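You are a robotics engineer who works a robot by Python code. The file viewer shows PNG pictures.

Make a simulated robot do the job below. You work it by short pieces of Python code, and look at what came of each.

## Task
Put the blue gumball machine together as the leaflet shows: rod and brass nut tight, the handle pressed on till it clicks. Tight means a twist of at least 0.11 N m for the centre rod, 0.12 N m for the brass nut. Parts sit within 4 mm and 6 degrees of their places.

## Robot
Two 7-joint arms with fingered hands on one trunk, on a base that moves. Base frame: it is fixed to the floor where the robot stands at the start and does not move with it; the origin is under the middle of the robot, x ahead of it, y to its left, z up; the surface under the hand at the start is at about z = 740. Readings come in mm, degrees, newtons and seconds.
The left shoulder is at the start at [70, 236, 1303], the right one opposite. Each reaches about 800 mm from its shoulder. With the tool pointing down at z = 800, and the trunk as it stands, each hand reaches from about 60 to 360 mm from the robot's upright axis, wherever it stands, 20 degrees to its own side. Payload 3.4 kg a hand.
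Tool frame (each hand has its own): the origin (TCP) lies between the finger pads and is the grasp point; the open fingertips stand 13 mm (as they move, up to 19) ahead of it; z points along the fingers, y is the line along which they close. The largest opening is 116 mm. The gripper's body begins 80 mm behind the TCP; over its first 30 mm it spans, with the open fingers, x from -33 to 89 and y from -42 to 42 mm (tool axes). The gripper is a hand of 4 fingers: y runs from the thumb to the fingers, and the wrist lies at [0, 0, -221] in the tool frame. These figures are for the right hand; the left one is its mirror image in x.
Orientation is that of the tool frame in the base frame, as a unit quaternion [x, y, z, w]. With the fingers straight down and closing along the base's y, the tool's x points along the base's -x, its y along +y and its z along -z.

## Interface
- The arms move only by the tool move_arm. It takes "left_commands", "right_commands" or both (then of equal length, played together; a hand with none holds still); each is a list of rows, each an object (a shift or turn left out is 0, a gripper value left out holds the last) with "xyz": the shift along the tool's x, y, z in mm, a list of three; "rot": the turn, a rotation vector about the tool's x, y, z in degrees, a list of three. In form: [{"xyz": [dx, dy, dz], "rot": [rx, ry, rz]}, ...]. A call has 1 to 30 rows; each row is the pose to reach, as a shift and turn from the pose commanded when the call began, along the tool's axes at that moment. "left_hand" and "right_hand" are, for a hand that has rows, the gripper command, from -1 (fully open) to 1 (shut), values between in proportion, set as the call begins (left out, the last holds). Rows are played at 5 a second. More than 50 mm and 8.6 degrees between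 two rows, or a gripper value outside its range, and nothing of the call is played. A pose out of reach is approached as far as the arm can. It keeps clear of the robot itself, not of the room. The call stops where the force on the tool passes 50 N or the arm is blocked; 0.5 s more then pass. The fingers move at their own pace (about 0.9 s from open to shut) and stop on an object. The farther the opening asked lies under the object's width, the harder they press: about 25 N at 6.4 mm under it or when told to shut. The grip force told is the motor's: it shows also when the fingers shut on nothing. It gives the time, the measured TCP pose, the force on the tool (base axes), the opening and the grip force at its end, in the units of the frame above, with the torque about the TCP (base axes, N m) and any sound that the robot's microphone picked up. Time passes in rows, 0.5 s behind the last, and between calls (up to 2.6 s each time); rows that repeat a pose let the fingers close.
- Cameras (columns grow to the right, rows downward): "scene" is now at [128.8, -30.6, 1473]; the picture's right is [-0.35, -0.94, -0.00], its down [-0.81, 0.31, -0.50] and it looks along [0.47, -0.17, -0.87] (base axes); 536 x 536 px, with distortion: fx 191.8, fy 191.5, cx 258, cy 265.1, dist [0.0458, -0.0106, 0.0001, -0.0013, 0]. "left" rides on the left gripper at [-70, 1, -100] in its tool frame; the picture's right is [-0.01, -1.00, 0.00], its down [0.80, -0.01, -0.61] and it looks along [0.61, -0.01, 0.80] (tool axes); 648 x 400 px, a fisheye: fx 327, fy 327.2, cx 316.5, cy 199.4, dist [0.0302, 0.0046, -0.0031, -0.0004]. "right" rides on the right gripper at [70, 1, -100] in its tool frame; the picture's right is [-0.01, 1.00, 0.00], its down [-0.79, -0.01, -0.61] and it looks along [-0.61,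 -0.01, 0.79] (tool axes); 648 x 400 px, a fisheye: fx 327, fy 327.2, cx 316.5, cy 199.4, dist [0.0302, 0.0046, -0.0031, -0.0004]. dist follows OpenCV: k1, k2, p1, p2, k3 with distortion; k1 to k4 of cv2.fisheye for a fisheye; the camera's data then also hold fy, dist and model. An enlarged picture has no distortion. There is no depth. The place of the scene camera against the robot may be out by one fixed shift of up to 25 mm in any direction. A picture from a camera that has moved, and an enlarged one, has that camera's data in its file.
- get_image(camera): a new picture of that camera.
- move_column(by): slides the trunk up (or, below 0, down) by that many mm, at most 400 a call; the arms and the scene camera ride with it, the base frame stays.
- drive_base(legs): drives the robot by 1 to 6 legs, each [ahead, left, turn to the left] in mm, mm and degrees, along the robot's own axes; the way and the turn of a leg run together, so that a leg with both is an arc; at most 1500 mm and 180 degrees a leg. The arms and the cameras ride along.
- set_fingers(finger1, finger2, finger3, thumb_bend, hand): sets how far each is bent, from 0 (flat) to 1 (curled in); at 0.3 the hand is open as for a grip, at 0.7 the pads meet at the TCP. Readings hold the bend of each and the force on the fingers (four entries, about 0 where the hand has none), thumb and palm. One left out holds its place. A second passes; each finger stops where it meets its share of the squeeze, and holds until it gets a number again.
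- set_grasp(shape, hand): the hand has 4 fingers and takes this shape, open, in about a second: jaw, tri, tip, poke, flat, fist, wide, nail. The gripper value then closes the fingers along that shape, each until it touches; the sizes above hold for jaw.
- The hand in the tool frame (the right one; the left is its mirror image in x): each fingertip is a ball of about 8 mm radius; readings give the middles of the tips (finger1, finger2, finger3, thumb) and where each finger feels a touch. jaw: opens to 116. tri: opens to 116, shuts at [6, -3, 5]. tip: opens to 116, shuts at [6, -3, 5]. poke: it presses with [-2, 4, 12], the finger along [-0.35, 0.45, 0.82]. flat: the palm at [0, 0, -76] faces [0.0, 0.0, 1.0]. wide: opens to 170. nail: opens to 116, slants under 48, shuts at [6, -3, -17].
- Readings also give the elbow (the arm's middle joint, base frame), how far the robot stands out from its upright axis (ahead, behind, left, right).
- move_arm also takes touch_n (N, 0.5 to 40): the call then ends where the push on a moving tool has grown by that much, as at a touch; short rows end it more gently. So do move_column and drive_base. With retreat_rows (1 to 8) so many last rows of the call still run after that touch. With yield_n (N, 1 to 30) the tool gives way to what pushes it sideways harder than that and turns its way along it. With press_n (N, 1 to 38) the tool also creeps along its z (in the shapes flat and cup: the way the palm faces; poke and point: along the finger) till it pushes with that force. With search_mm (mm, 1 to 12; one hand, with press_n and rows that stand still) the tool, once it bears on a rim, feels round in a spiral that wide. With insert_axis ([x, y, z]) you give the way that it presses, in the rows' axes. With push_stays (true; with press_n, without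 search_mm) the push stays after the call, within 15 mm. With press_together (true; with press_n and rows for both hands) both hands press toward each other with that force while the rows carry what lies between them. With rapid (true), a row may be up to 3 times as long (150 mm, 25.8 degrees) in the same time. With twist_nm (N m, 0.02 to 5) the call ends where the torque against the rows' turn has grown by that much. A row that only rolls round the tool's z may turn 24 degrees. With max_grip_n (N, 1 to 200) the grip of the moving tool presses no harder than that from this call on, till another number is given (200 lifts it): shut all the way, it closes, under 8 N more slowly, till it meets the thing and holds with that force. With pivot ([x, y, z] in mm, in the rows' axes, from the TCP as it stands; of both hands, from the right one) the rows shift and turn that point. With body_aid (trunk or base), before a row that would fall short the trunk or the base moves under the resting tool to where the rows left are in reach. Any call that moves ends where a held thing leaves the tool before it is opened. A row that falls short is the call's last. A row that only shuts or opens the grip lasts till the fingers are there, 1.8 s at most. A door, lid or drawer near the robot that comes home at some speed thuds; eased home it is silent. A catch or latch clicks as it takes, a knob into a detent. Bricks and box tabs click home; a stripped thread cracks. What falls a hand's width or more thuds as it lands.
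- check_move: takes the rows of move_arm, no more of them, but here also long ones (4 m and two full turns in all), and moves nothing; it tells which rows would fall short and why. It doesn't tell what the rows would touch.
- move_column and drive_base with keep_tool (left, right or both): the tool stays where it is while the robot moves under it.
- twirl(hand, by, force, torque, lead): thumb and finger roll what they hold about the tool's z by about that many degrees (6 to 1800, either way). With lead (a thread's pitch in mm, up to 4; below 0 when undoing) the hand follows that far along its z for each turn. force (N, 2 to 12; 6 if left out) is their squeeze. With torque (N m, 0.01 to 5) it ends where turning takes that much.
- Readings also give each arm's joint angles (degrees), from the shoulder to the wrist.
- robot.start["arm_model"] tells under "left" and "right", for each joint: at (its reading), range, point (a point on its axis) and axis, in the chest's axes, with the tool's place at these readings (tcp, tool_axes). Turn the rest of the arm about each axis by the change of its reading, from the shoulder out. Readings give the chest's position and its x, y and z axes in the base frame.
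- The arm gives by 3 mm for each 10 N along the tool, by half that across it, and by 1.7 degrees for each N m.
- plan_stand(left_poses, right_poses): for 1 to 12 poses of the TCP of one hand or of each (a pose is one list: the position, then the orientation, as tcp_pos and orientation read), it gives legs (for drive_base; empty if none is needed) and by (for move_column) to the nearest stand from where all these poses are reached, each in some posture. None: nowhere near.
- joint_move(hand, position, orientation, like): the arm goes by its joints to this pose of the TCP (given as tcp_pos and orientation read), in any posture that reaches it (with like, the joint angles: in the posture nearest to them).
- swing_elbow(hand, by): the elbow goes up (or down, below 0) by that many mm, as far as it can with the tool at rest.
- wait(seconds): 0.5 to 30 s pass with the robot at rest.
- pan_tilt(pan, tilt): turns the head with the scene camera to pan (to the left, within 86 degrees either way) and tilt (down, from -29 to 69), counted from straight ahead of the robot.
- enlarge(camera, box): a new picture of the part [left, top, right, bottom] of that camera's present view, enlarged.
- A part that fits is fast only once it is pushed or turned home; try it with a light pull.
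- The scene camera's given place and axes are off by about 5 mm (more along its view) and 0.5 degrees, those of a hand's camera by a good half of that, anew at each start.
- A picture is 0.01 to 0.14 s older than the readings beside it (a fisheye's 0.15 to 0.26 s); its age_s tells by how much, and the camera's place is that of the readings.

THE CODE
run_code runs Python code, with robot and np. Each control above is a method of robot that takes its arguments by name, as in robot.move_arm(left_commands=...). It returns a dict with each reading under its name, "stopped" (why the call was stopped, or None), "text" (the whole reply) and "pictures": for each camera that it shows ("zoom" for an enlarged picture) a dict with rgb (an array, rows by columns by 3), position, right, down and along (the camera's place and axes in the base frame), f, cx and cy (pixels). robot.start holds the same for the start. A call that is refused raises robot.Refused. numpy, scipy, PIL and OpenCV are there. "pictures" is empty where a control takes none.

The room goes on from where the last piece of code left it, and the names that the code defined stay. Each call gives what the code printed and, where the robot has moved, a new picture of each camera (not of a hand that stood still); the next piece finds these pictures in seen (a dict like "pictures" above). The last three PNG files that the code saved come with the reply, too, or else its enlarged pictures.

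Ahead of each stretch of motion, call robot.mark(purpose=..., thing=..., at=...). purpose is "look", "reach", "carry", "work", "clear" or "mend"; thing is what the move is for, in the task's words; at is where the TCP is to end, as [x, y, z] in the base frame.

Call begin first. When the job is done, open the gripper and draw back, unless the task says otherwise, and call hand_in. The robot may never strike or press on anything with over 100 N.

Request:
begin()

```text
The code runs in /workdir/runs/start0.
t: 0.0
left_tcp_pos: [406.7, -57.0, 1021.6]
left_orientation: [0.0, 1.0, 0.0, -0.001]
left_ft_force: [0.2, -0.6, 0.2]
left_torque: [-0.01, 0.02, 0.0]
left_finger_gap: 116.0
left_finger_force: 0.0
left_shape: jaw
left_bend: [0.3, 0.3, 0.3, 0.3]
left_finger forces: [0.0, 0.0, 0.0, 0.0, 0.0, 0.1]
left_fingertips: [[-18.8, 65.5, 4.9], [18.2, 66.5, 4.8], [18.8, -66.0, 4.8], [-18.8, -66.2, 5.2]]
left_joint angles: [70.3, 6.5, -80.1, 90.3, -109.7, 97.2, -9.1]
left_elbow: [330.3, 238.8, 1213.7]
right_tcp_pos: [264.7, -348.2, 999.4]
right_orientation: [-0.001, 1.0, 0.0, -0.002]
right_ft_force: [-0.3, -0.1, 0.4]
right_torque: [-0.01, -0.02, -0.04]
right_finger_gap: 115.9
right_finger_force: 0.0
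right_shape: jaw
right_bend: [0.3, 0.3, 0.3, 0.3]
right_finger forces: [0.0, 0.0, 0.1, 0.0, 0.0, 0.0]
right_fingertips: [[18.6, 66.5, 4.5], [-18.9, 66.7, 5.1], [-18.2, -65.8, 4.8], [19.3, -65.7, 4.6]]
right_joint angles: [-2.1, 125.9, -32.6, 143.7, 87.5, -41.5, -45.5]
right_elbow: [99.9, -468.6, 1452.8]
trunk travel left (down, up): [-810.0, 130.0]
robot x, y, heading: [0.7, 3.2, 0.1]
stands out: [503.0, 263.0, 300.0, 545.0]
chest position: [2.6, -2.0, 1304.0]
chest axes: [[1.0, 0.0, -0.0021], [0.0, 1.0, 0.0015], [0.0021, -0.0015, 1.0]]
head pan, tilt: [-20.6, 60.0]
at 0 s; pictures: scene, right, left
```

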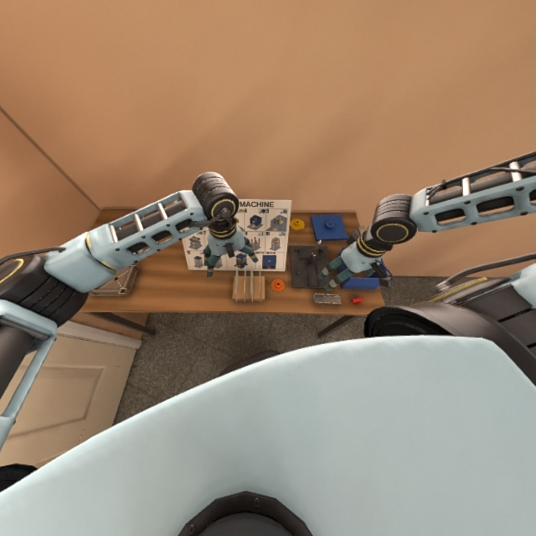

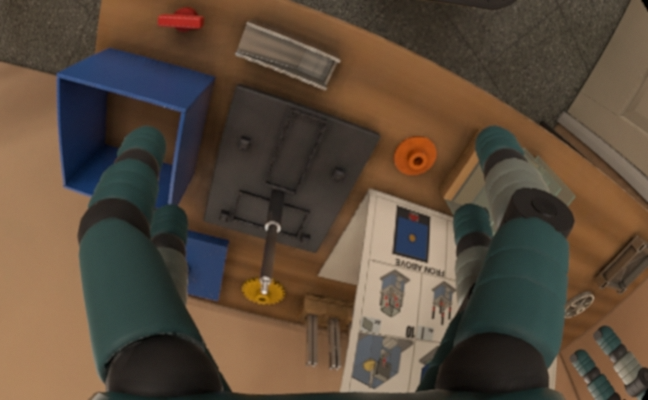

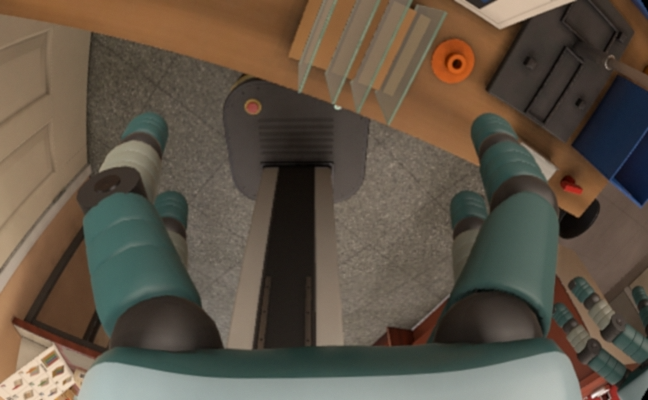

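```python
import numpy as np, cv2
from PIL import Image
print(robot.start.keys())
for k,v in robot.start['pictures'].items():
    print(k,{a:b for a,b in v.items() if a!='rgb'})
print(robot.start['arm_model'])
r=robot.enlarge(camera='scene',box=[180,190,300,310])
print(r['text'])
r=robot.enlarge(camera='scene',box=[280,200,400,320])
r=robot.enlarge(camera='scene',box=[80,190,200,310])
```

```text
dict_keys(['stopped', 'text', 't', 'left_tcp_pos', 'left_orientation', 'left_ft_force', 'left_torque', 'left_finger_gap', 'left_finger_force', 'left_shape', 'left_bend', 'left_finger forces', 'left_fingertips', 'left_joint angles', 'left_elbow', 'right_tcp_pos', 'right_orientation', 'right_ft_force', 'right_torque', 'right_finger_gap', 'right_finger_force', 'right_shape', 'right_bend', 'right_finger forces', 'right_fingertips', 'right_joint angles', 'right_elbow', 'trunk travel left (down, up)', 'robot x, y, heading', 'stands out', 'chest position', 'chest axes', 'head pan, tilt', 'pictures', 'arm_model'])
scene {'position': array([ 128.8,  -30.6, 1473. ]), 'right': array([-3.525e-01, -9.358e-01, -6.000e-04]), 'down': array([-0.8117,  0.306 , -0.4975]), 'along': array([ 0.4658, -0.1748, -0.8675]), 'f': 191.8, 'cx': 258.0, 'cy': 265.1, 'fy': 191.5, 'dist': array([ 0.0458, -0.0106,  0.0001, -0.0013,  0.    ]), 'model': 'radial', 'age_s': 0.045}
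right {'position': array([ 194. , -347.4, 1098.8]), 'right': array([7.6e-03, 1.0e+00, 8.0e-04]), 'down': array([ 0.7969, -0.0066,  0.6041]), 'along': array([ 0.6041, -0.0038, -0.797 ]), 'f': 327.0, 'cx': 316.5, 'cy': 199.4, 'fy': 327.2, 'dist': array([ 0.0302,  0.0046, -0.0031, -0.0004]), 'model': 'fisheye', 'age_s': 0.178}
left {'position': array([ 477.7,  -56.4, 1120.4]), 'right': array([ 0.008, -1.   , -0.001]), 'down': array([-0.7932, -0.007 ,  0.609 ]), 'along': array([-0.609 , -0.0041, -0.7932]), 'f': 327.0, 'cx': 316.5, 'cy': 199.4, 'fy': 327.2, 'dist': array([ 0.0302,  0.0046, -0.0031, -0.0004]), 'model': 'fisheye', 'age_s': 0.234}
{'left': {'at': [70.34, 6.5, -80.14, 90.32, -109.71, 97.18, -9.14], 'range': [[-66.0, 170.0], [-23.0, 147.0], [-147.0, 147.0], [2.0, 144.0], [-164.0, 164.0], [-115.0, 115.0], [-172.0, 172.0]], 'point': [[67.2, 171.1, 0.0], [67.3, 238.0, -0.1], [144.1, 247.2, -27.4], [328.0, 240.8, -87.4], [370.1, 148.7, -84.6], [402.6, -53.4, -58.3], [402.8, -53.5, -113.3]], 'axis': [[0.0, -1.0, 0.0015], [0.3345, 0.0014, 0.9424], [-0.9364, -0.1127, 0.3325], [-0.3112, -0.1716, -0.9347], [-0.1573, 0.9793, -0.1274], [0.9873, 0.1589, 0.0029], [-0.0033, 0.0019, 1.0]], 'slides': [False, False, False, False, False, False, False], 'tcp': [403.3, -53.8, -279.7], 'tool_axes': [[-1.0, -0.0001, -0.0033], [-0.0001, 1.0, -0.0019], [0.0033, -0.0019, -1.0]]}, 'right': {'at': [-2.06, 125.89, -32.63, 143.66, 87.5, -41.5, -45.49], 'range': [[-66.0, 170.0], [-23.0, 147.0], [-147.0, 147.0], [2.0, 144.0], [-164.0, 164.0], [-115.0, 115.0], [-172.0, 172.0]], 'point': [[67.2, -167.3, 0.5], [67.2, -234.2, 0.6], [68.9, -300.6, 48.7], [96.4, -464.6, 147.8], [161.9, -440.6, 74.4], [259.7, -344.8, -80.0], [259.8, -344.9, -135.0]], 'axis': [[0.0, -1.0, 0.0015], [-0.9994, 0.0001, 0.0338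], [0.0198, -0.8093, 0.5871], [0.562, 0.4947, 0.6629], [0.4741, 0.4642, -0.7482], [0.7017, -0.7125, 0.0026], [0.0026, -0.0011, -1.0]], 'slides': [False, False, False, False, False, False, False], 'tcp': [260.3, -345.0, -301.4], 'tool_axes': [[-1.0, -0.0009, -0.0026], [-0.0009, 1.0, -0.0011], [0.0026, -0.0011, -1.0]]}}
4.49 times; it has an f, cx and cy of its own
at 0 s; pictures: 002_zoom.png, 003_zoom.png, 004_zoom.png
```

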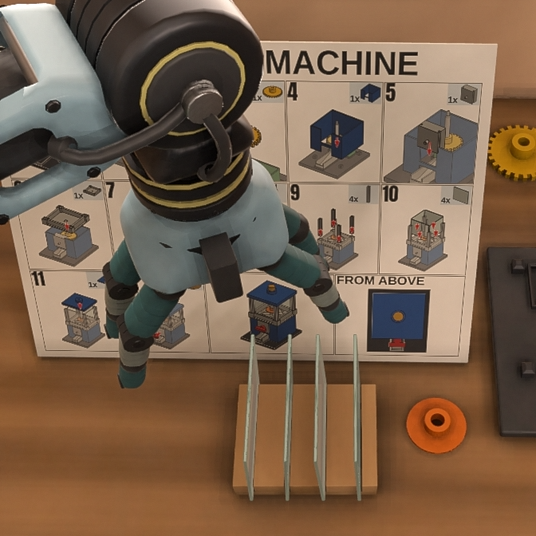

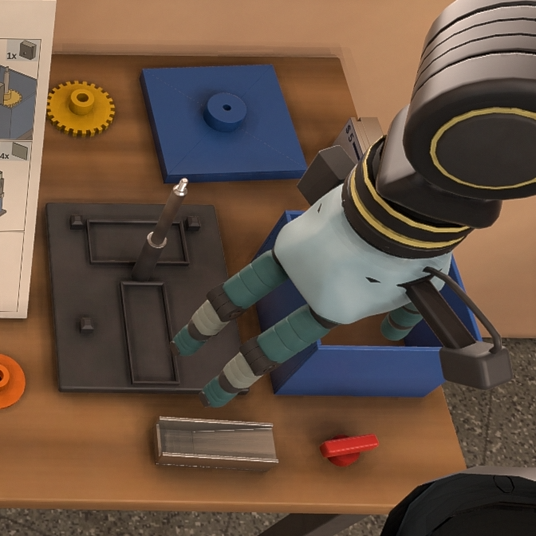

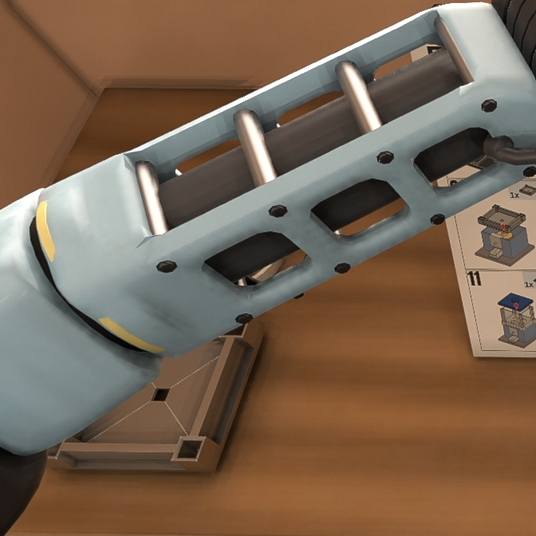

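```python
r=robot.enlarge(camera='right',box=[330,180,560,400])
print(r['text'], {a:b for a,b in r['pictures']['zoom'].items() if a!='rgb'}, r['pictures']['zoom']['rgb'].shape)
r=robot.enlarge(camera='right',box=[180,60,400,280])
r=robot.enlarge(camera='right',box=[200,230,380,400])
```

```text
1.96 times; it has an f, cx and cy of its own {'position': array([ 194. , -347.4, 1098.8]), 'right': array([7.6e-03, 1.0e+00, 8.0e-04]), 'down': array([ 0.7969, -0.0066,  0.6041]), 'along': array([ 0.6041, -0.0038, -0.797 ]), 'f': 640.4, 'cx': -26.8, 'cy': 69.1, 'age_s': 0.178} (648, 648, 3)
at 0 s; pictures: 005_zoom.png, 006_zoom.png, 007_zoom.png
```

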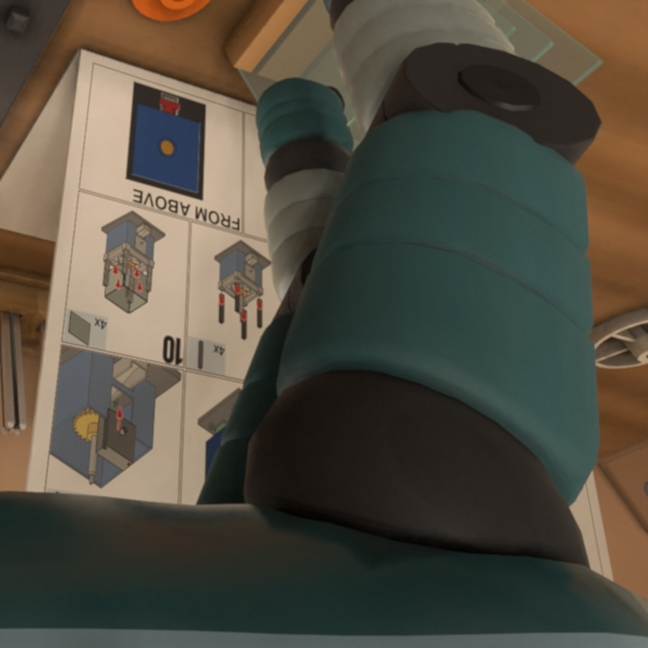

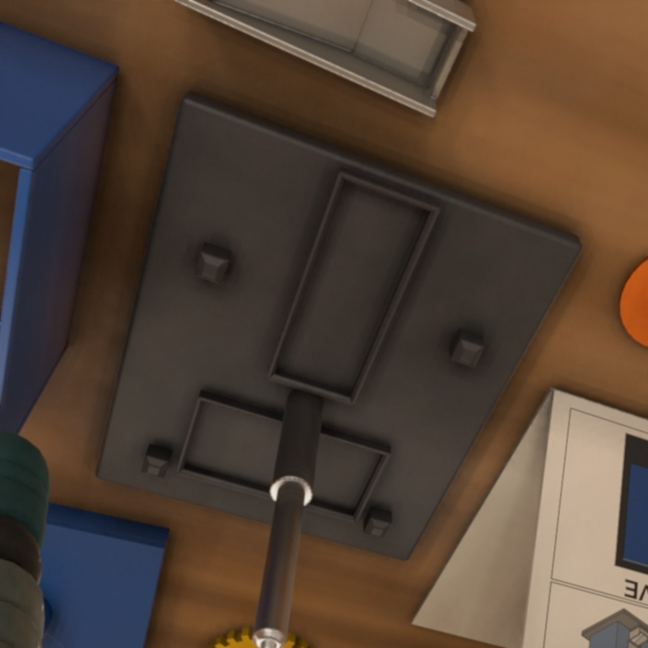

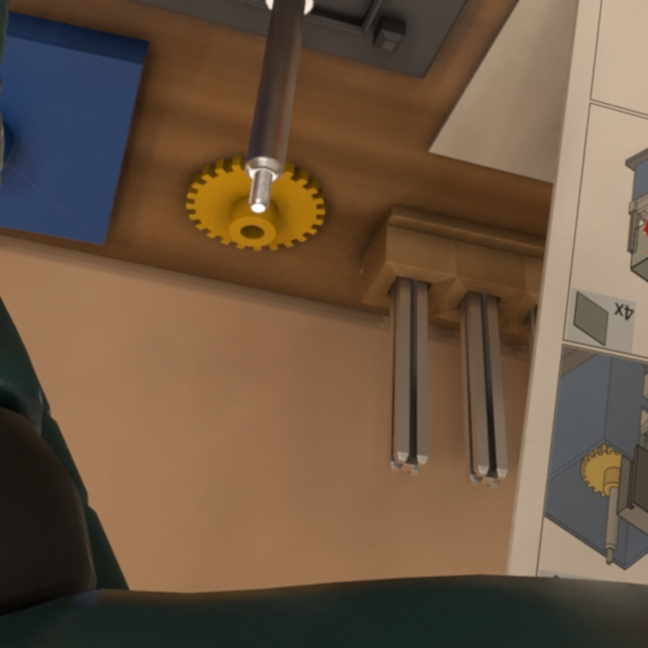

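```python
r=robot.enlarge(camera='scene',box=[235,195,295,255])
r=robot.enlarge(camera='scene',box=[185,220,245,280])
r=robot.enlarge(camera='right',box=[540,200,648,340])
```

```text
at 0 s; pictures: 008_zoom.png, 009_zoom.png, 010_zoom.png
```

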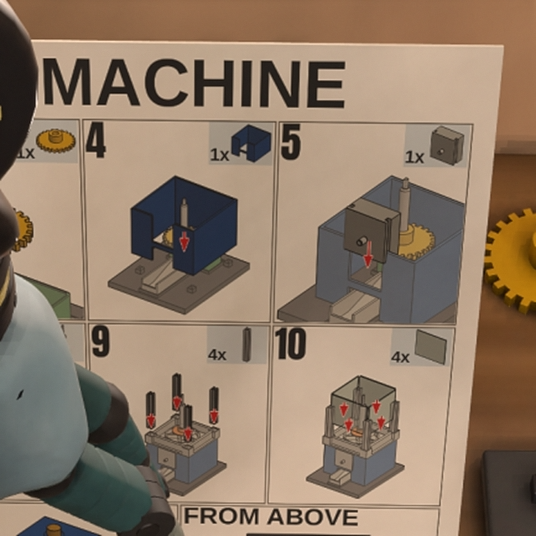

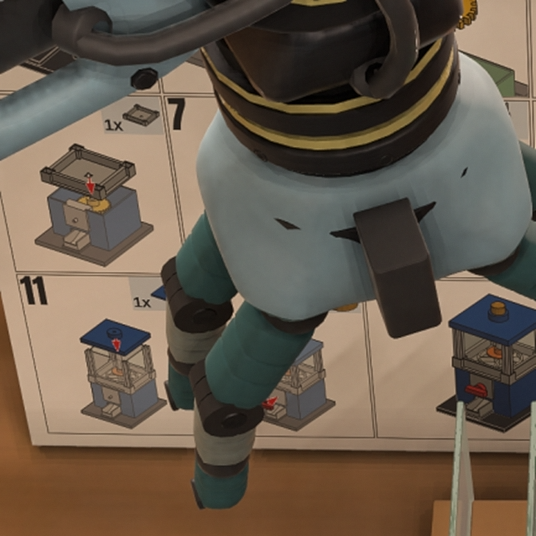

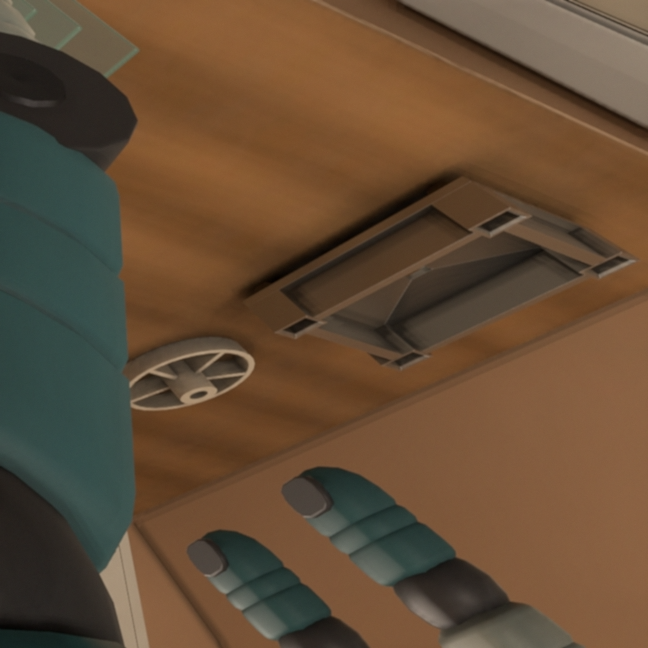

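```python
import numpy as np, cv2, json
from PIL import Image, ImageDraw
from scipy.spatial.transform import Rotation as Rot, Slerp
np.set_printoptions(precision=2,suppress=True,linewidth=160)
def ray(p,u,v):
    f=p['f']; fy=p.get('fy',f); 
    m=p.get('model')
    if m=='fisheye':
        K=np.array([[f,0,p['cx']],[0,fy,p['cy']],[0,0,1.]])
        x,y=cv2.fisheye.undistortPoints(np.array([[[u,v]]],float),K,np.array(p['dist'],float))[0,0]
    elif m is not None:
        K=np.array([[f,0,p['cx']],[0,fy,p['cy']],[0,0,1.]])
        x,y=cv2.undistortPointsIter(np.array([[[u,v]]],float),K,np.array(p['dist'],float),None,None,(3,100,1e-9))[0,0]
    else:
        x,y=(u-p['cx'])/f,(v-p['cy'])/fy
    d=x*np.array(p['right'])+y*np.array(p['down'])+np.array(p['along'])
    return np.array(p['position'],float),d/np.linalg.norm(d)
def onz(p,u,v,z):
    o,d=ray(p,u,v); return o+d*(z-o[2])/d[2]
def proj(p,P):
    P=np.atleast_2d(np.array(P,float))-p['position']
    X=np.stack([P@p['right'],P@p['down'],P@p['along']],1)
    f=p['f']; fy=p.get('fy',f); m=p.get('model')
    K=np.array([[f,0,p['cx']],[0,fy,p['cy']],[0,0,1.]])
    if m=='fisheye':
        uv=cv2.fisheye.projectPoints(X[None],np.zeros(3),np.zeros(3),K,np.array(p['dist'],float))[0][0]
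    elif m is not None:
        uv=cv2.projectPoints(X,np.zeros(3),np.zeros(3),K,np.array(p['dist'],float))[0][:,0]
    else:
        uv=X[:,:2]/X[:,2:]*[f,fy]+[p['cx'],p['cy']]
    return uv
def tri(*obs):
    A=np.zeros((3,3));b=np.zeros(3);rs=[]
    for p,u,v in obs:
        o,d=ray(p,u,v);M=np.eye(3)-np.outer(d,d);A+=M;b+=M@o;rs.append((o,d))
    X=np.linalg.solve(A,b)
    return X,[round(float(np.linalg.norm(np.cross(X-o,d))),1) for o,d in rs]
def zoom(cam,box):
    return robot.enlarge(camera=cam,box=[int(round(b)) for b in box])['pictures']['zoom']
P0=robot.start['pictures']
S=P0['scene']
for n,(u,v) in dict(tl=(101,209),tr=(354,212),br=(385,314),bl=(75,311),base_nl=(293,287),base_nr=(335,288),base_fl=(290.5,246),base_fr=(328,246),orange=(278,285),yellow=(298,224),lid=(329,226),handle=(357,300),chute=(327,298),glass=(249,286),leaf_bl=(188,270),leaf_br=(285,271),hopper=(115,278)).items():
    print(n,onz(S,u,v,740))
```

```text
tl [1115.96  455.94  740.  ]
tr [ 643.59 -753.83  740.  ]
br [ 153.02 -552.86  740.  ]
bl [578.43 534.81 740.  ]
base_nl [ 373.73 -276.73  740.  ]
base_nr [ 309.69 -435.43  740.  ]
base_fl [ 565.16 -356.48  740.  ]
base_fr [ 503.48 -518.81  740.  ]
orange [ 403.73 -222.43  740.  ]
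yellow [ 673.94 -449.35  740.  ]
lid [ 607.46 -586.14  740.  ]
handle [ 235.58 -488.16  740.  ]
chute [ 283.51 -382.51  740.  ]
glass [ 441.97 -108.19  740.  ]
leaf_bl [606.04 112.71 740.  ]
leaf_br [ 453.59 -277.22  740.  ]
hopper [673.78 398.29 740.  ]
at 0 s; pictures: none, as the robot has not moved
```

```python
ST=dict(robot.start)
def upd(r):
    for k,v in r.items():
        if k not in('pictures',): ST[k]=v
    return r
TA=np.radians(-21.3)
Fv=np.array([np.cos(TA),np.sin(TA),0]);Lv=np.array([-np.sin(TA),np.cos(TA),0]);Zv=np.array([0,0,1.])
RT=np.stack([Fv,Lv,Zv],1)   # table axes -> base
def W(p): return RT@np.array(p,float)
def T(p): return RT.T@np.array(p,float)
def pose(h):
    return np.array(ST[h+'_tcp_pos'],float),Rot.from_quat(ST[h+'_orientation'])
RD=Rot.from_quat([0,1,0,0])
def down(yaw):  # fingers straight down; yaw in table frame (0: tool y along table-left, tool x toward the robot)
    return Rot.from_euler('z',np.degrees(TA)+yaw,degrees=True)*RD
def rows_for(h,wps,step=40,astep=7,n=None,ease=True,blend=0):
    """wps: list of (pos_base, Rot or None). Returns rows along the polyline."""
    p0,R0=pose(h); Ps=[p0];Rs=[R0]
    for p,R in wps:
        Ps.append(Ps[-1] if p is None else np.array(p,float));Rs.append(Rs[-1] if R is None else R)
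    seg=[max(np.linalg.norm(Ps[i+1]-Ps[i])/step,np.degrees((Rs[i].inv()*Rs[i+1]).magnitude())/astep,1e-6) for i in range(len(Ps)-1)]
    cum=np.r_[0,np.cumsum(seg)];tot=cum[-1]
    if n is None: n=max(1,int(np.ceil(tot+(1.0 if ease and tot>2 else 0))))
    t=np.arange(1,n+1)/n
    if ease and n>=4:
        v=np.ones(n);v[0]=0.55;v[-1]=0.45;t=np.cumsum(v)/v.sum()
    sl=Slerp(cum,Rot.concatenate(Rs));Pa=np.array(Ps)
    rows=[]
    for s in t*tot:
        s=min(s,tot)
        p=np.array([np.interp(s,cum,Pa[:,k]) for k in range(3)]);R=sl(s)
        rows.append({'xyz':[float(x) for x in R0.inv().apply(p-p0)],'rot':[float(x) for x in np.degrees((R0.inv()*R).as_rotvec())]})
    return rows
def rep(r,h):
    p,R=pose(h);M=RT.T@R.as_matrix()
    yaw=np.degrees(np.arctan2(-M[0,1],M[1,1]))
    print(f"[{h}] t={r.get('t')} stop={r.get('stopped')} T={T(p)} yaw={yaw:.1f} zax={np.round(M[:,2],3).tolist()} F={T(r[h+'_ft_force'])} tq={T(r[h+'_torque'])} gap={r[h+'_finger_gap']} gf={r[h+'_finger_force']} ff={r[h+'_finger forces']} q={r[h+'_joint angles']}")
    extra=[l for l in r['text'].split('\n') if not any(l.startswith(k) for k in('left_','right_','t:','trunk travel','robot x','stands out','chest ','head pan'))]
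    if extra: print('   ',' | '.join(extra))
def go(h,wps,grip=None,step=40,astep=7,n=None,ease=True,hold=0,**kw):
    rows=rows_for(h,wps,step,astep,n,ease); rows+= [rows[-1]]*hold
    a={h+'_commands':rows}
    if grip is not None: a[h+'_hand']=float(grip)
    r=upd(robot.move_arm(**a,**kw));rep(r,h);return r
def chk(h,wps,**kw):
    rows=rows_for(h,wps,**kw)
    r=robot.check_move(**{h+'_commands':rows});print(len(rows),r['text']);return r
def mark(purpose,thing,at): robot.mark(purpose=purpose,thing=thing,at=[float(x) for x in at])
print(T(pose('left')[0]),T(pose('right')[0]))
R_=P0['right']
for n,(u,v) in dict(holder=(305,300),yellow=(263,291),orange=(415,156),handle=(180,19),wheel=(580,304),hopper=(625,265),basefl=(317,252),basefr=(204,220),basenl=(380,134),basenr=(237,86)).items(): print(n,T(onz(R_,u,v,745)))
chk('left',[(W([430,420,1080]),down(0))])
chk('left',[(W([430,420,1080]),down(90))])
chk('left',[(W([430,420,1080]),down(-90))])
print(robot.plan_stand(right_poses=[list(W([552,-210,800]))+list(down(0).as_quat()),list(W([790,-173,760]))+list(down(0).as_quat())])['text'])
```

```text
[ 399.62   94.63 1021.6 ] [ 373.1  -228.26  999.4 ]
holder [781.81 -94.46 745.  ]
yellow [ 784.31 -173.68  745.  ]
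orange [448.17 -64.91 745.  ]
handle [ 383.44 -379.73  745.  ]
wheel [632.46 604.39 745.  ]
hopper [476.93 621.22 745.  ]
basefl [ 653.27 -119.98  745.  ]
basefr [ 652.53 -299.65  745.  ]
basenl [ 437.97 -121.08  745.  ]
basenr [ 439.87 -297.75  745.  ]
10 every row is in reach
left fingertips at the last pose, as now bent (base frame): [[595.0, 291.0, 1076.0], [559.0, 305.0, 1076.0], [511.0, 182.0, 1075.0], [547.0, 168.0, 1076.0]]
11 every row is in reach
left fingertips at the last pose, as now bent (base frame): [[498.0, 278.0, 1075.0], [485.0, 243.0, 1075.0], [607.0, 195.0, 1076.0], [621.0, 230.0, 1076.0]]
17 every row is in reach
left fingertips at the last pose, as now bent (base frame): [[607.0, 195.0, 1076.0], [621.0, 230.0, 1076.0], [498.0, 278.0, 1075.0], [485.0, 243.0, 1075.0]]
legs: [[225.0, -75.0, 0.0]]
by: -100.0
at 0 s; pictures: scene
```

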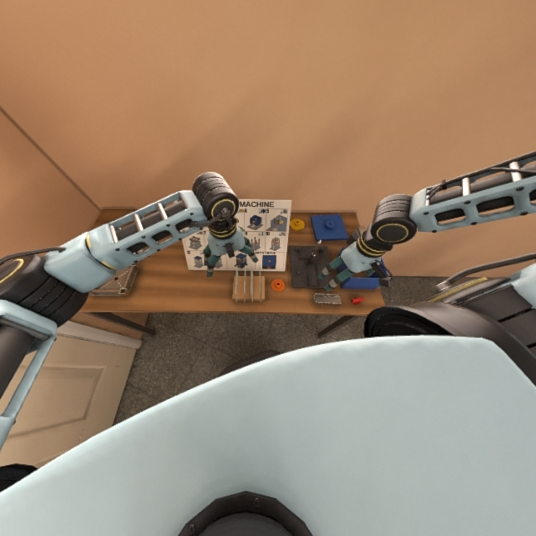

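```python
tgt=W([290,470,1040])
r=chk('left',[(tgt,down(160))],step=45,astep=7.8)
if 'every row' in r['text']:
    mark('look','leaflet',tgt)
    go('left',[(tgt,down(160))],step=45,astep=7.8)
```

```text
19 every row is in reach
left fingertips at the last pose, as now bent (base frame): [[383.0, 297.0, 1035.0], [411.0, 272.0, 1035.0], [499.0, 371.0, 1035.0], [470.0, 396.0, 1035.0]]
[left] t=5.2 stop=None T=[ 289.58  470.21 1042.3 ] yaw=160.1 zax=[0.002, 0.006, -1.0] F=[ 0.39  0.37 -0.6 ] tq=[-0.01 -0.01  0.02] gap=116.0 gf=0.1 ff=[0.0, 0.1, 0.0, 0.0, 0.0, 0.0] q=[54.3, 70.0, -55.8, 109.3, -101.2, 93.8, 84.1]
    left joints allow a turn about the tool's z of: [250.0, -90.0]
at 5 s; pictures: scene, left
```

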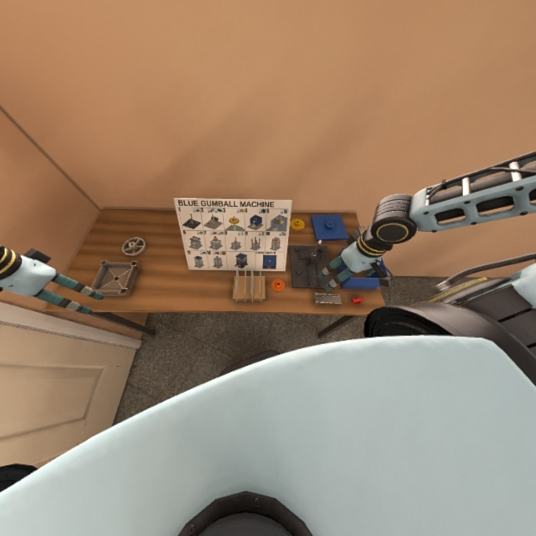

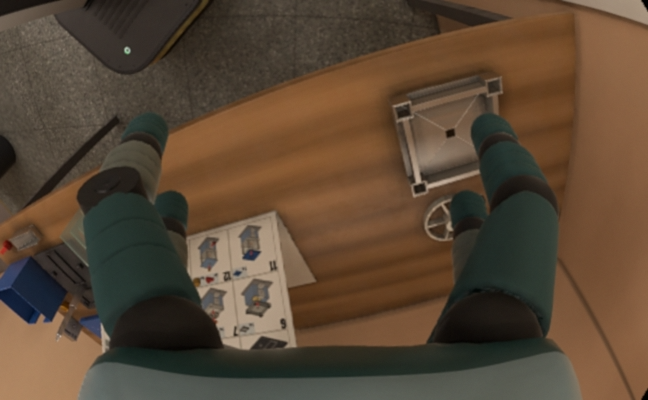

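```python
S1=seen['scene'];L1=seen['left']
def save(p,name,scale=1.0):
    im=Image.fromarray(p['rgb'] if isinstance(p,dict) else p)
    if scale!=1: im=im.resize((int(im.width*scale),int(im.height*scale)),Image.LANCZOS)
    im.save(name)
a=zoom('scene',[172,190,297,280]);save(a,'a.png',1.8)
b=zoom('scene',[175,200,235,260]);save(b,'b.png',2)
c=zoom('scene',[215,200,275,260]);save(c,'c.png',2)
```

```text
at 5 s; pictures: a.png, b.png, c.png
```

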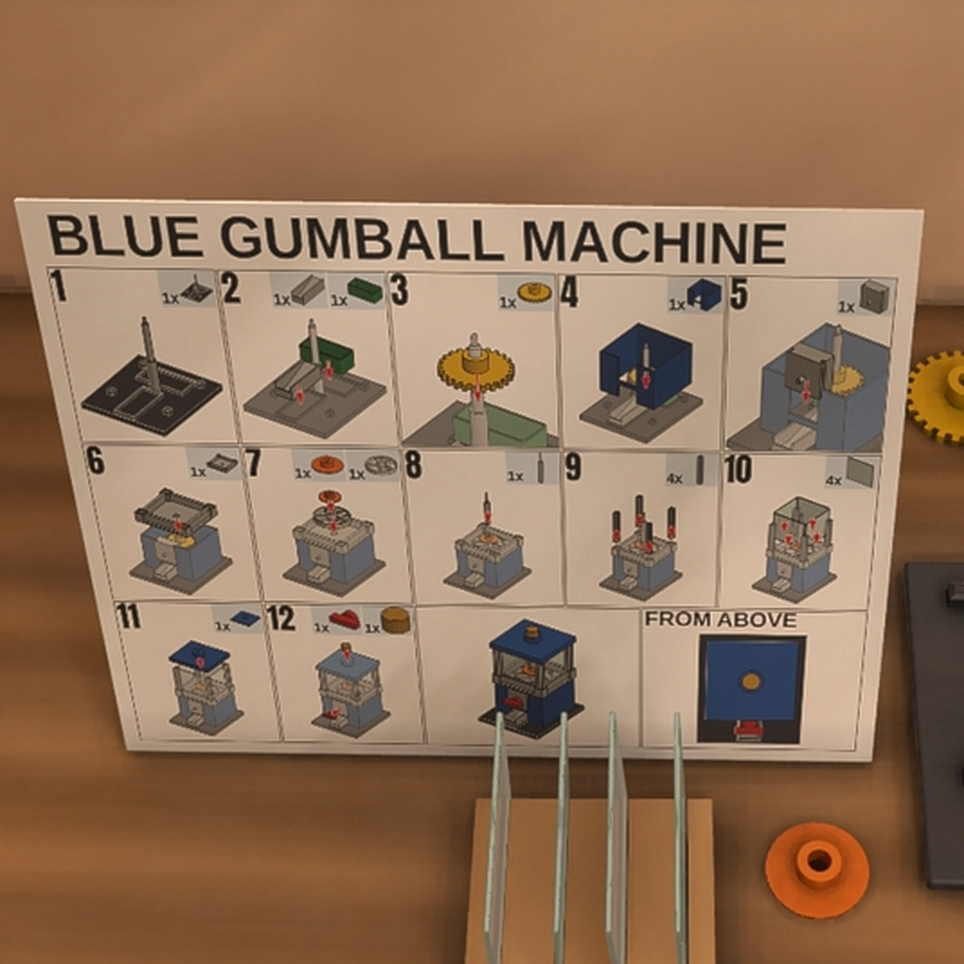

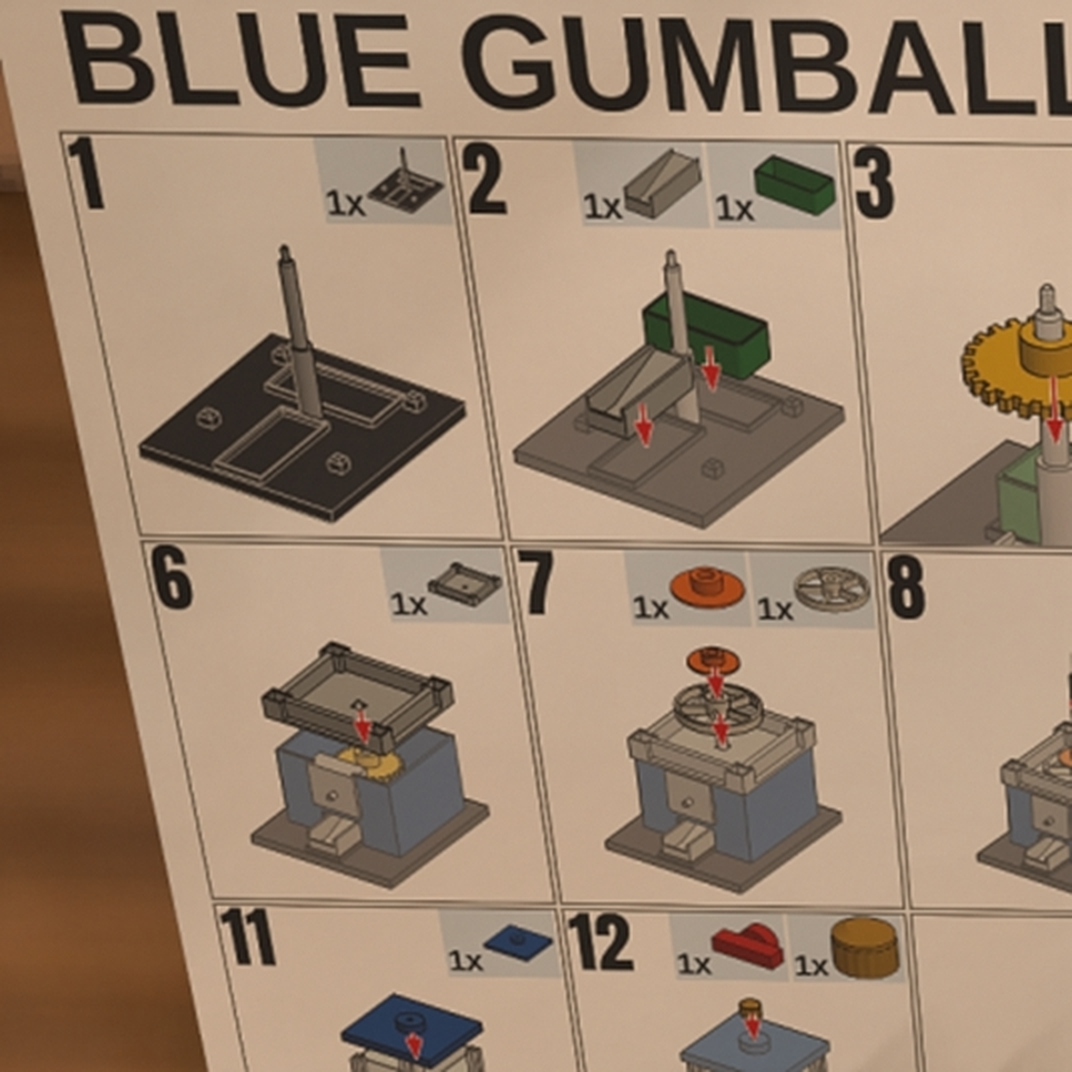

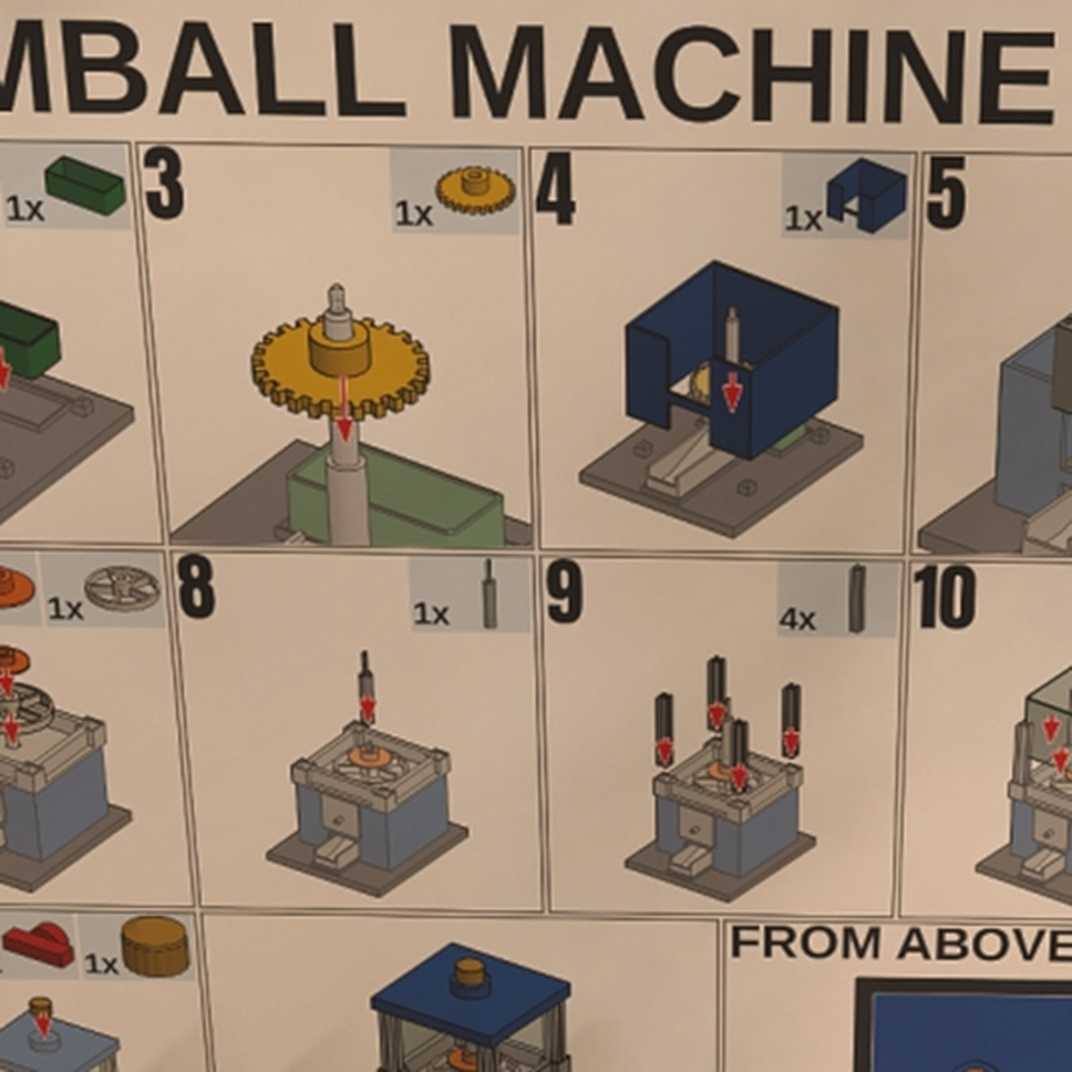

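```python
a=zoom('scene',[205,232,265,277]);save(a,'a.png',2)
b=zoom('scene',[85,230,160,305]);save(b,'b.png',2)
c=zoom('left',[0,200,130,380]);save(c,'c.png',1.5)
S1b=b
```

```text
at 5 s; pictures: a.png, b.png, c.png
```

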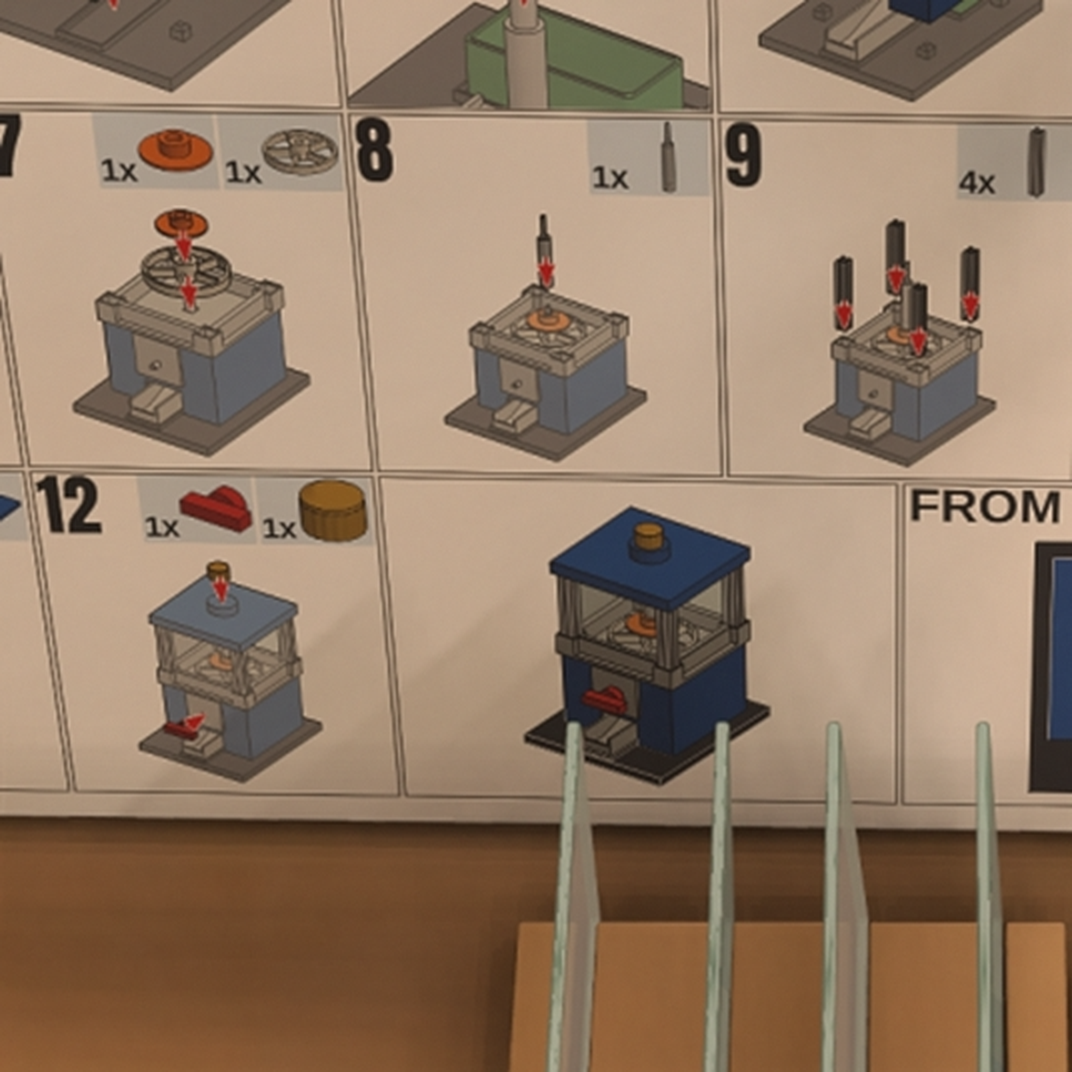

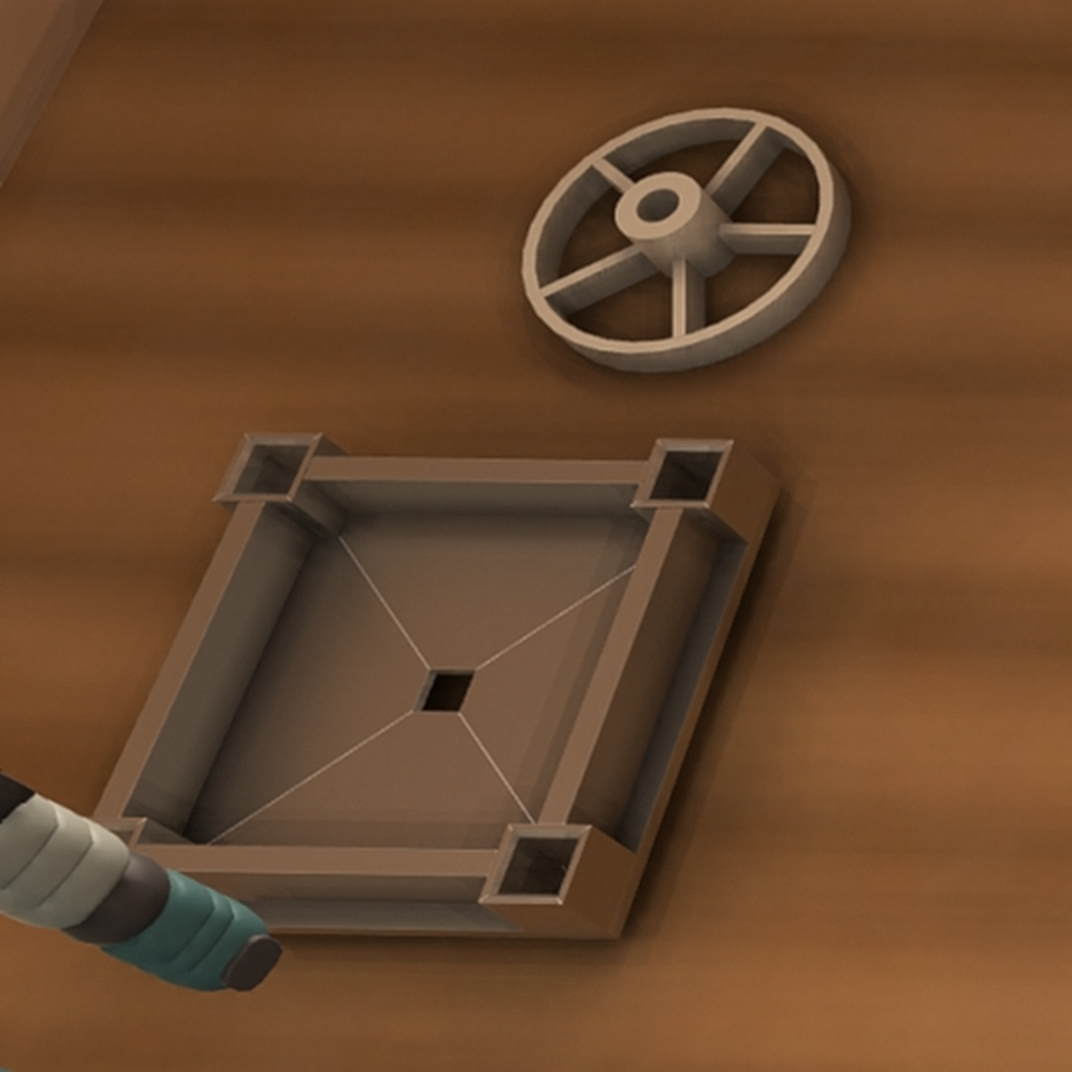

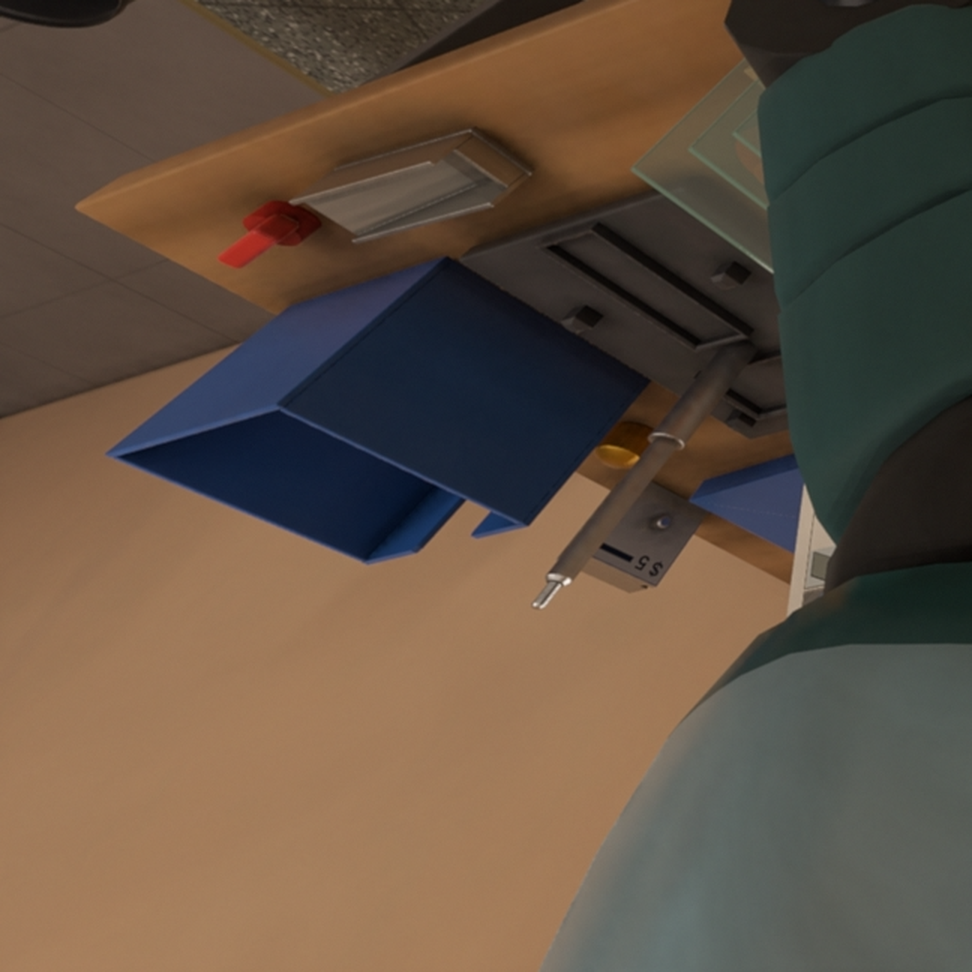

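```python
# leaflet: bottom corners on the table, top corners share the same L
a=zoom('scene',[172,190,297,280])
k=1/1.8
bl=T(onz(a,127*k,750*k,740));br=T(onz(a,872*k,760*k,740));print(bl,br)
for (u,v),L in(((15,198),bl[1]),((923,210),br[1])):
    o,d=ray(a,u*k,v*k);o=T(o);d=T(d);print(o+d*(L-o[1])/d[1])
print('stand back corner',T(onz(L1,316,282,740)),'front',T(onz(L1,276,211,740)))
z=zoom('right',[200,230,380,400])
print('stand back right',T(onz(z,430,152,740)),'holder',T(onz(z,392,208,740)))
Lp=P0['left']
for zz in(200,250,300,350): print('col',zz,onz(Lp,297,167,zz),onz(Lp,297,80,zz))
print(ST['stands out'],ST['robot x, y, heading'],ST['chest position'])
AM=robot.start['arm_model']
def fk(h,q):
    m=AM[h];R=np.eye(3);t=np.zeros(3);pts=[]
    for i in range(7):
        ax=np.array(m['axis'][i]);p=np.array(m['point'][i])
        pts.append(R@p+t)
        Ri=Rot.from_rotvec(ax/np.linalg.norm(ax)*np.radians(q[i]-m['at'][i])).as_matrix()
        t=t+R@(p-Ri@p);R=R@Ri
    return R@np.array(m['tcp'])+t,R@np.array(m['tool_axes']).T,pts
p,R,_=fk('left',ST['left_joint angles']);print(np.array(ST['chest axes']).T@p+ST['chest position'],ST['left_tcp_pos'])
from scipy.optimize import least_squares
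def ik(h,pT,Rb,stand,q0=None,margin=3):
    """stand: (F,L,z chest,heading in table frame)"""
    Rc=Rot.from_euler('z',np.degrees(TA)+stand[3],degrees=True)
    pc=Rc.inv().apply(W(pT)-W(stand[:3]));Rt=Rc.inv()*Rb
    rg=np.array(AM[h]['range']);q0=np.array(ST[h+'_joint angles'] if q0 is None else q0,float)
    q0=np.clip(q0,rg[:,0]+margin+.1,rg[:,1]-margin-.1)
    def f(q):
        p,R,_=fk(h,q);return np.r_[p-pc,np.degrees((Rt.inv()*Rot.from_matrix(R)).as_rotvec())*3,(q-q0)*0.01]
    s=least_squares(f,q0,bounds=(rg[:,0]+margin,rg[:,1]-margin))
    return s.x,np.linalg.norm(s.fun[:6])
for st in[(130,-80,1304,0),(130,-80,1200,0),(170,-80,1200,0),(170,-80,1130,0)]:
    print(st)
    for n,p,y in[('chute',(395,-255,760),90),('base',(510,-210,770),0),('gear',(785,-173,755),0),('lid',(780,-325,760),0),('top',(575,-210,1050),0),('post',(800,-80,850),0),('posthigh',(800,-80,950),0),('handle',(390,-375,760),0)]:
        q,e=ik('right',p,down(y),st);print('  ',n,round(e,1),q.round())
```

```text
[524.78 323.22 740.  ] [523.41 -92.78 740.  ]
[673.56 323.22 996.97]
[668.79 -92.78 998.73]
stand back corner [704.86 324.28 740.  ] front [512.96 324.35 740.  ]
stand back right [714.84 -94.18 740.  ] holder [768.72 -96.91 740.  ]
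col 200 [-94.38   4.48 200.  ] [201.61  -1.82 200.  ]
col 250 [-63.3    1.18 250.  ] [216.61  -4.78 250.  ]
col 300 [-32.22  -2.13 300.  ] [231.61  -7.75 300.  ]
col 350 [ -1.15  -5.44 350.  ] [246.6  -10.71 350.  ]
[511.0, 263.0, 556.0, 543.0] [0.7, 3.2, 0.1] [1.8, -0.1, 1303.0]
[ 437.44  334.68 1042.26] [440.6, 332.9, 1042.3]
(130, -80, 1304, 0)
   chute 0.0 [  21.   48.  -77.  109.   32.  -68. -113.]
   base 0.0 [ 29.  31. -68.  88.  40. -75. -36.]
   gear 76.5 [ 54.  -7. -56.  11.  44. -45. -71.]
   lid 60.7 [ 55.   6. -55.  11.  52. -48. -85.]
   top 9.7 [-63. 144.  53. 109. 105. -62. -27.]
   post 72.0 [ 62. -15. -55.  11.  42. -54. -64.]
   posthigh 51.1 [ 72. -16. -55.  11.  47. -68. -64.]
   handle 0.0 [  1.  63. -55. 109.  39. -58. -41.]
(130, -80, 1200, 0)
   chute 0.0 [  24.   57.  -71.  129.   40.  -82. -110.]
   base 76.6 [-63. 144.  24. 123.  78. -26.  -8.]
   gear 42.6 [ 64.  -8. -57.  11.  49. -61. -72.]
   lid 27.9 [ 65.   6. -57.  11.  55. -64. -86.]
   top 0.0 [-56. 144.  62. 105. 115. -78. -31.]
   post 50.5 [ 73. -16. -56.  11.  48. -68. -64.]
   posthigh 41.7 [ 83. -16. -55.  11.  52. -79. -64.]
   handle 0.0 [ -1.  79. -45. 130.  48. -65. -36.]
(170, -80, 1200, 0)
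   chute 0.0 [  17.   59.  -71.  135.   34.  -82. -107.]
   base 70.4 [-63. 144.  23. 128.  72. -27.  -1.]
   gear 18.6 [ 64.  -8. -61.  11.  52. -66. -71.]
   lid 3.7 [ 65.   6. -61.  12.  60. -70. -86.]
   top 0.0 [-45. 144.  53. 115. 121. -71. -28.]
   post 27.2 [ 73. -17. -58.  11.  51. -74. -63.]
   posthigh 18.7 [ 83. -17. -59.  11.  56. -85. -63.]
   handle 0.0 [-10.  85. -44. 135.  42. -60. -29.]
(170, -80, 1130, 0)
   chute 16.3 [  81.   56. -122.  141.   59.  -72.  -89.]
   base 27.1 [-63. 144.  34. 129.  82. -41.  -4.]
   gear 4.1 [ 71.  -9. -63.  12.  57. -76. -71.]
   lid 0.0 [ 66.  20. -64.  39.  63. -83. -74.]
   top 0.0 [-39. 144.  57. 110. 128. -80. -32.]
   post 20.2 [ 80. -18. -53.  11.  49. -82. -63.]
   posthigh 137.0 [-63. 144.  61.  97. 107. -45. -36.]
   handle 18.5 [  96.   95. -137.  141.   61.  -67.  -39.]
at 5 s; pictures: 025_zoom.png, 026_zoom.png
```

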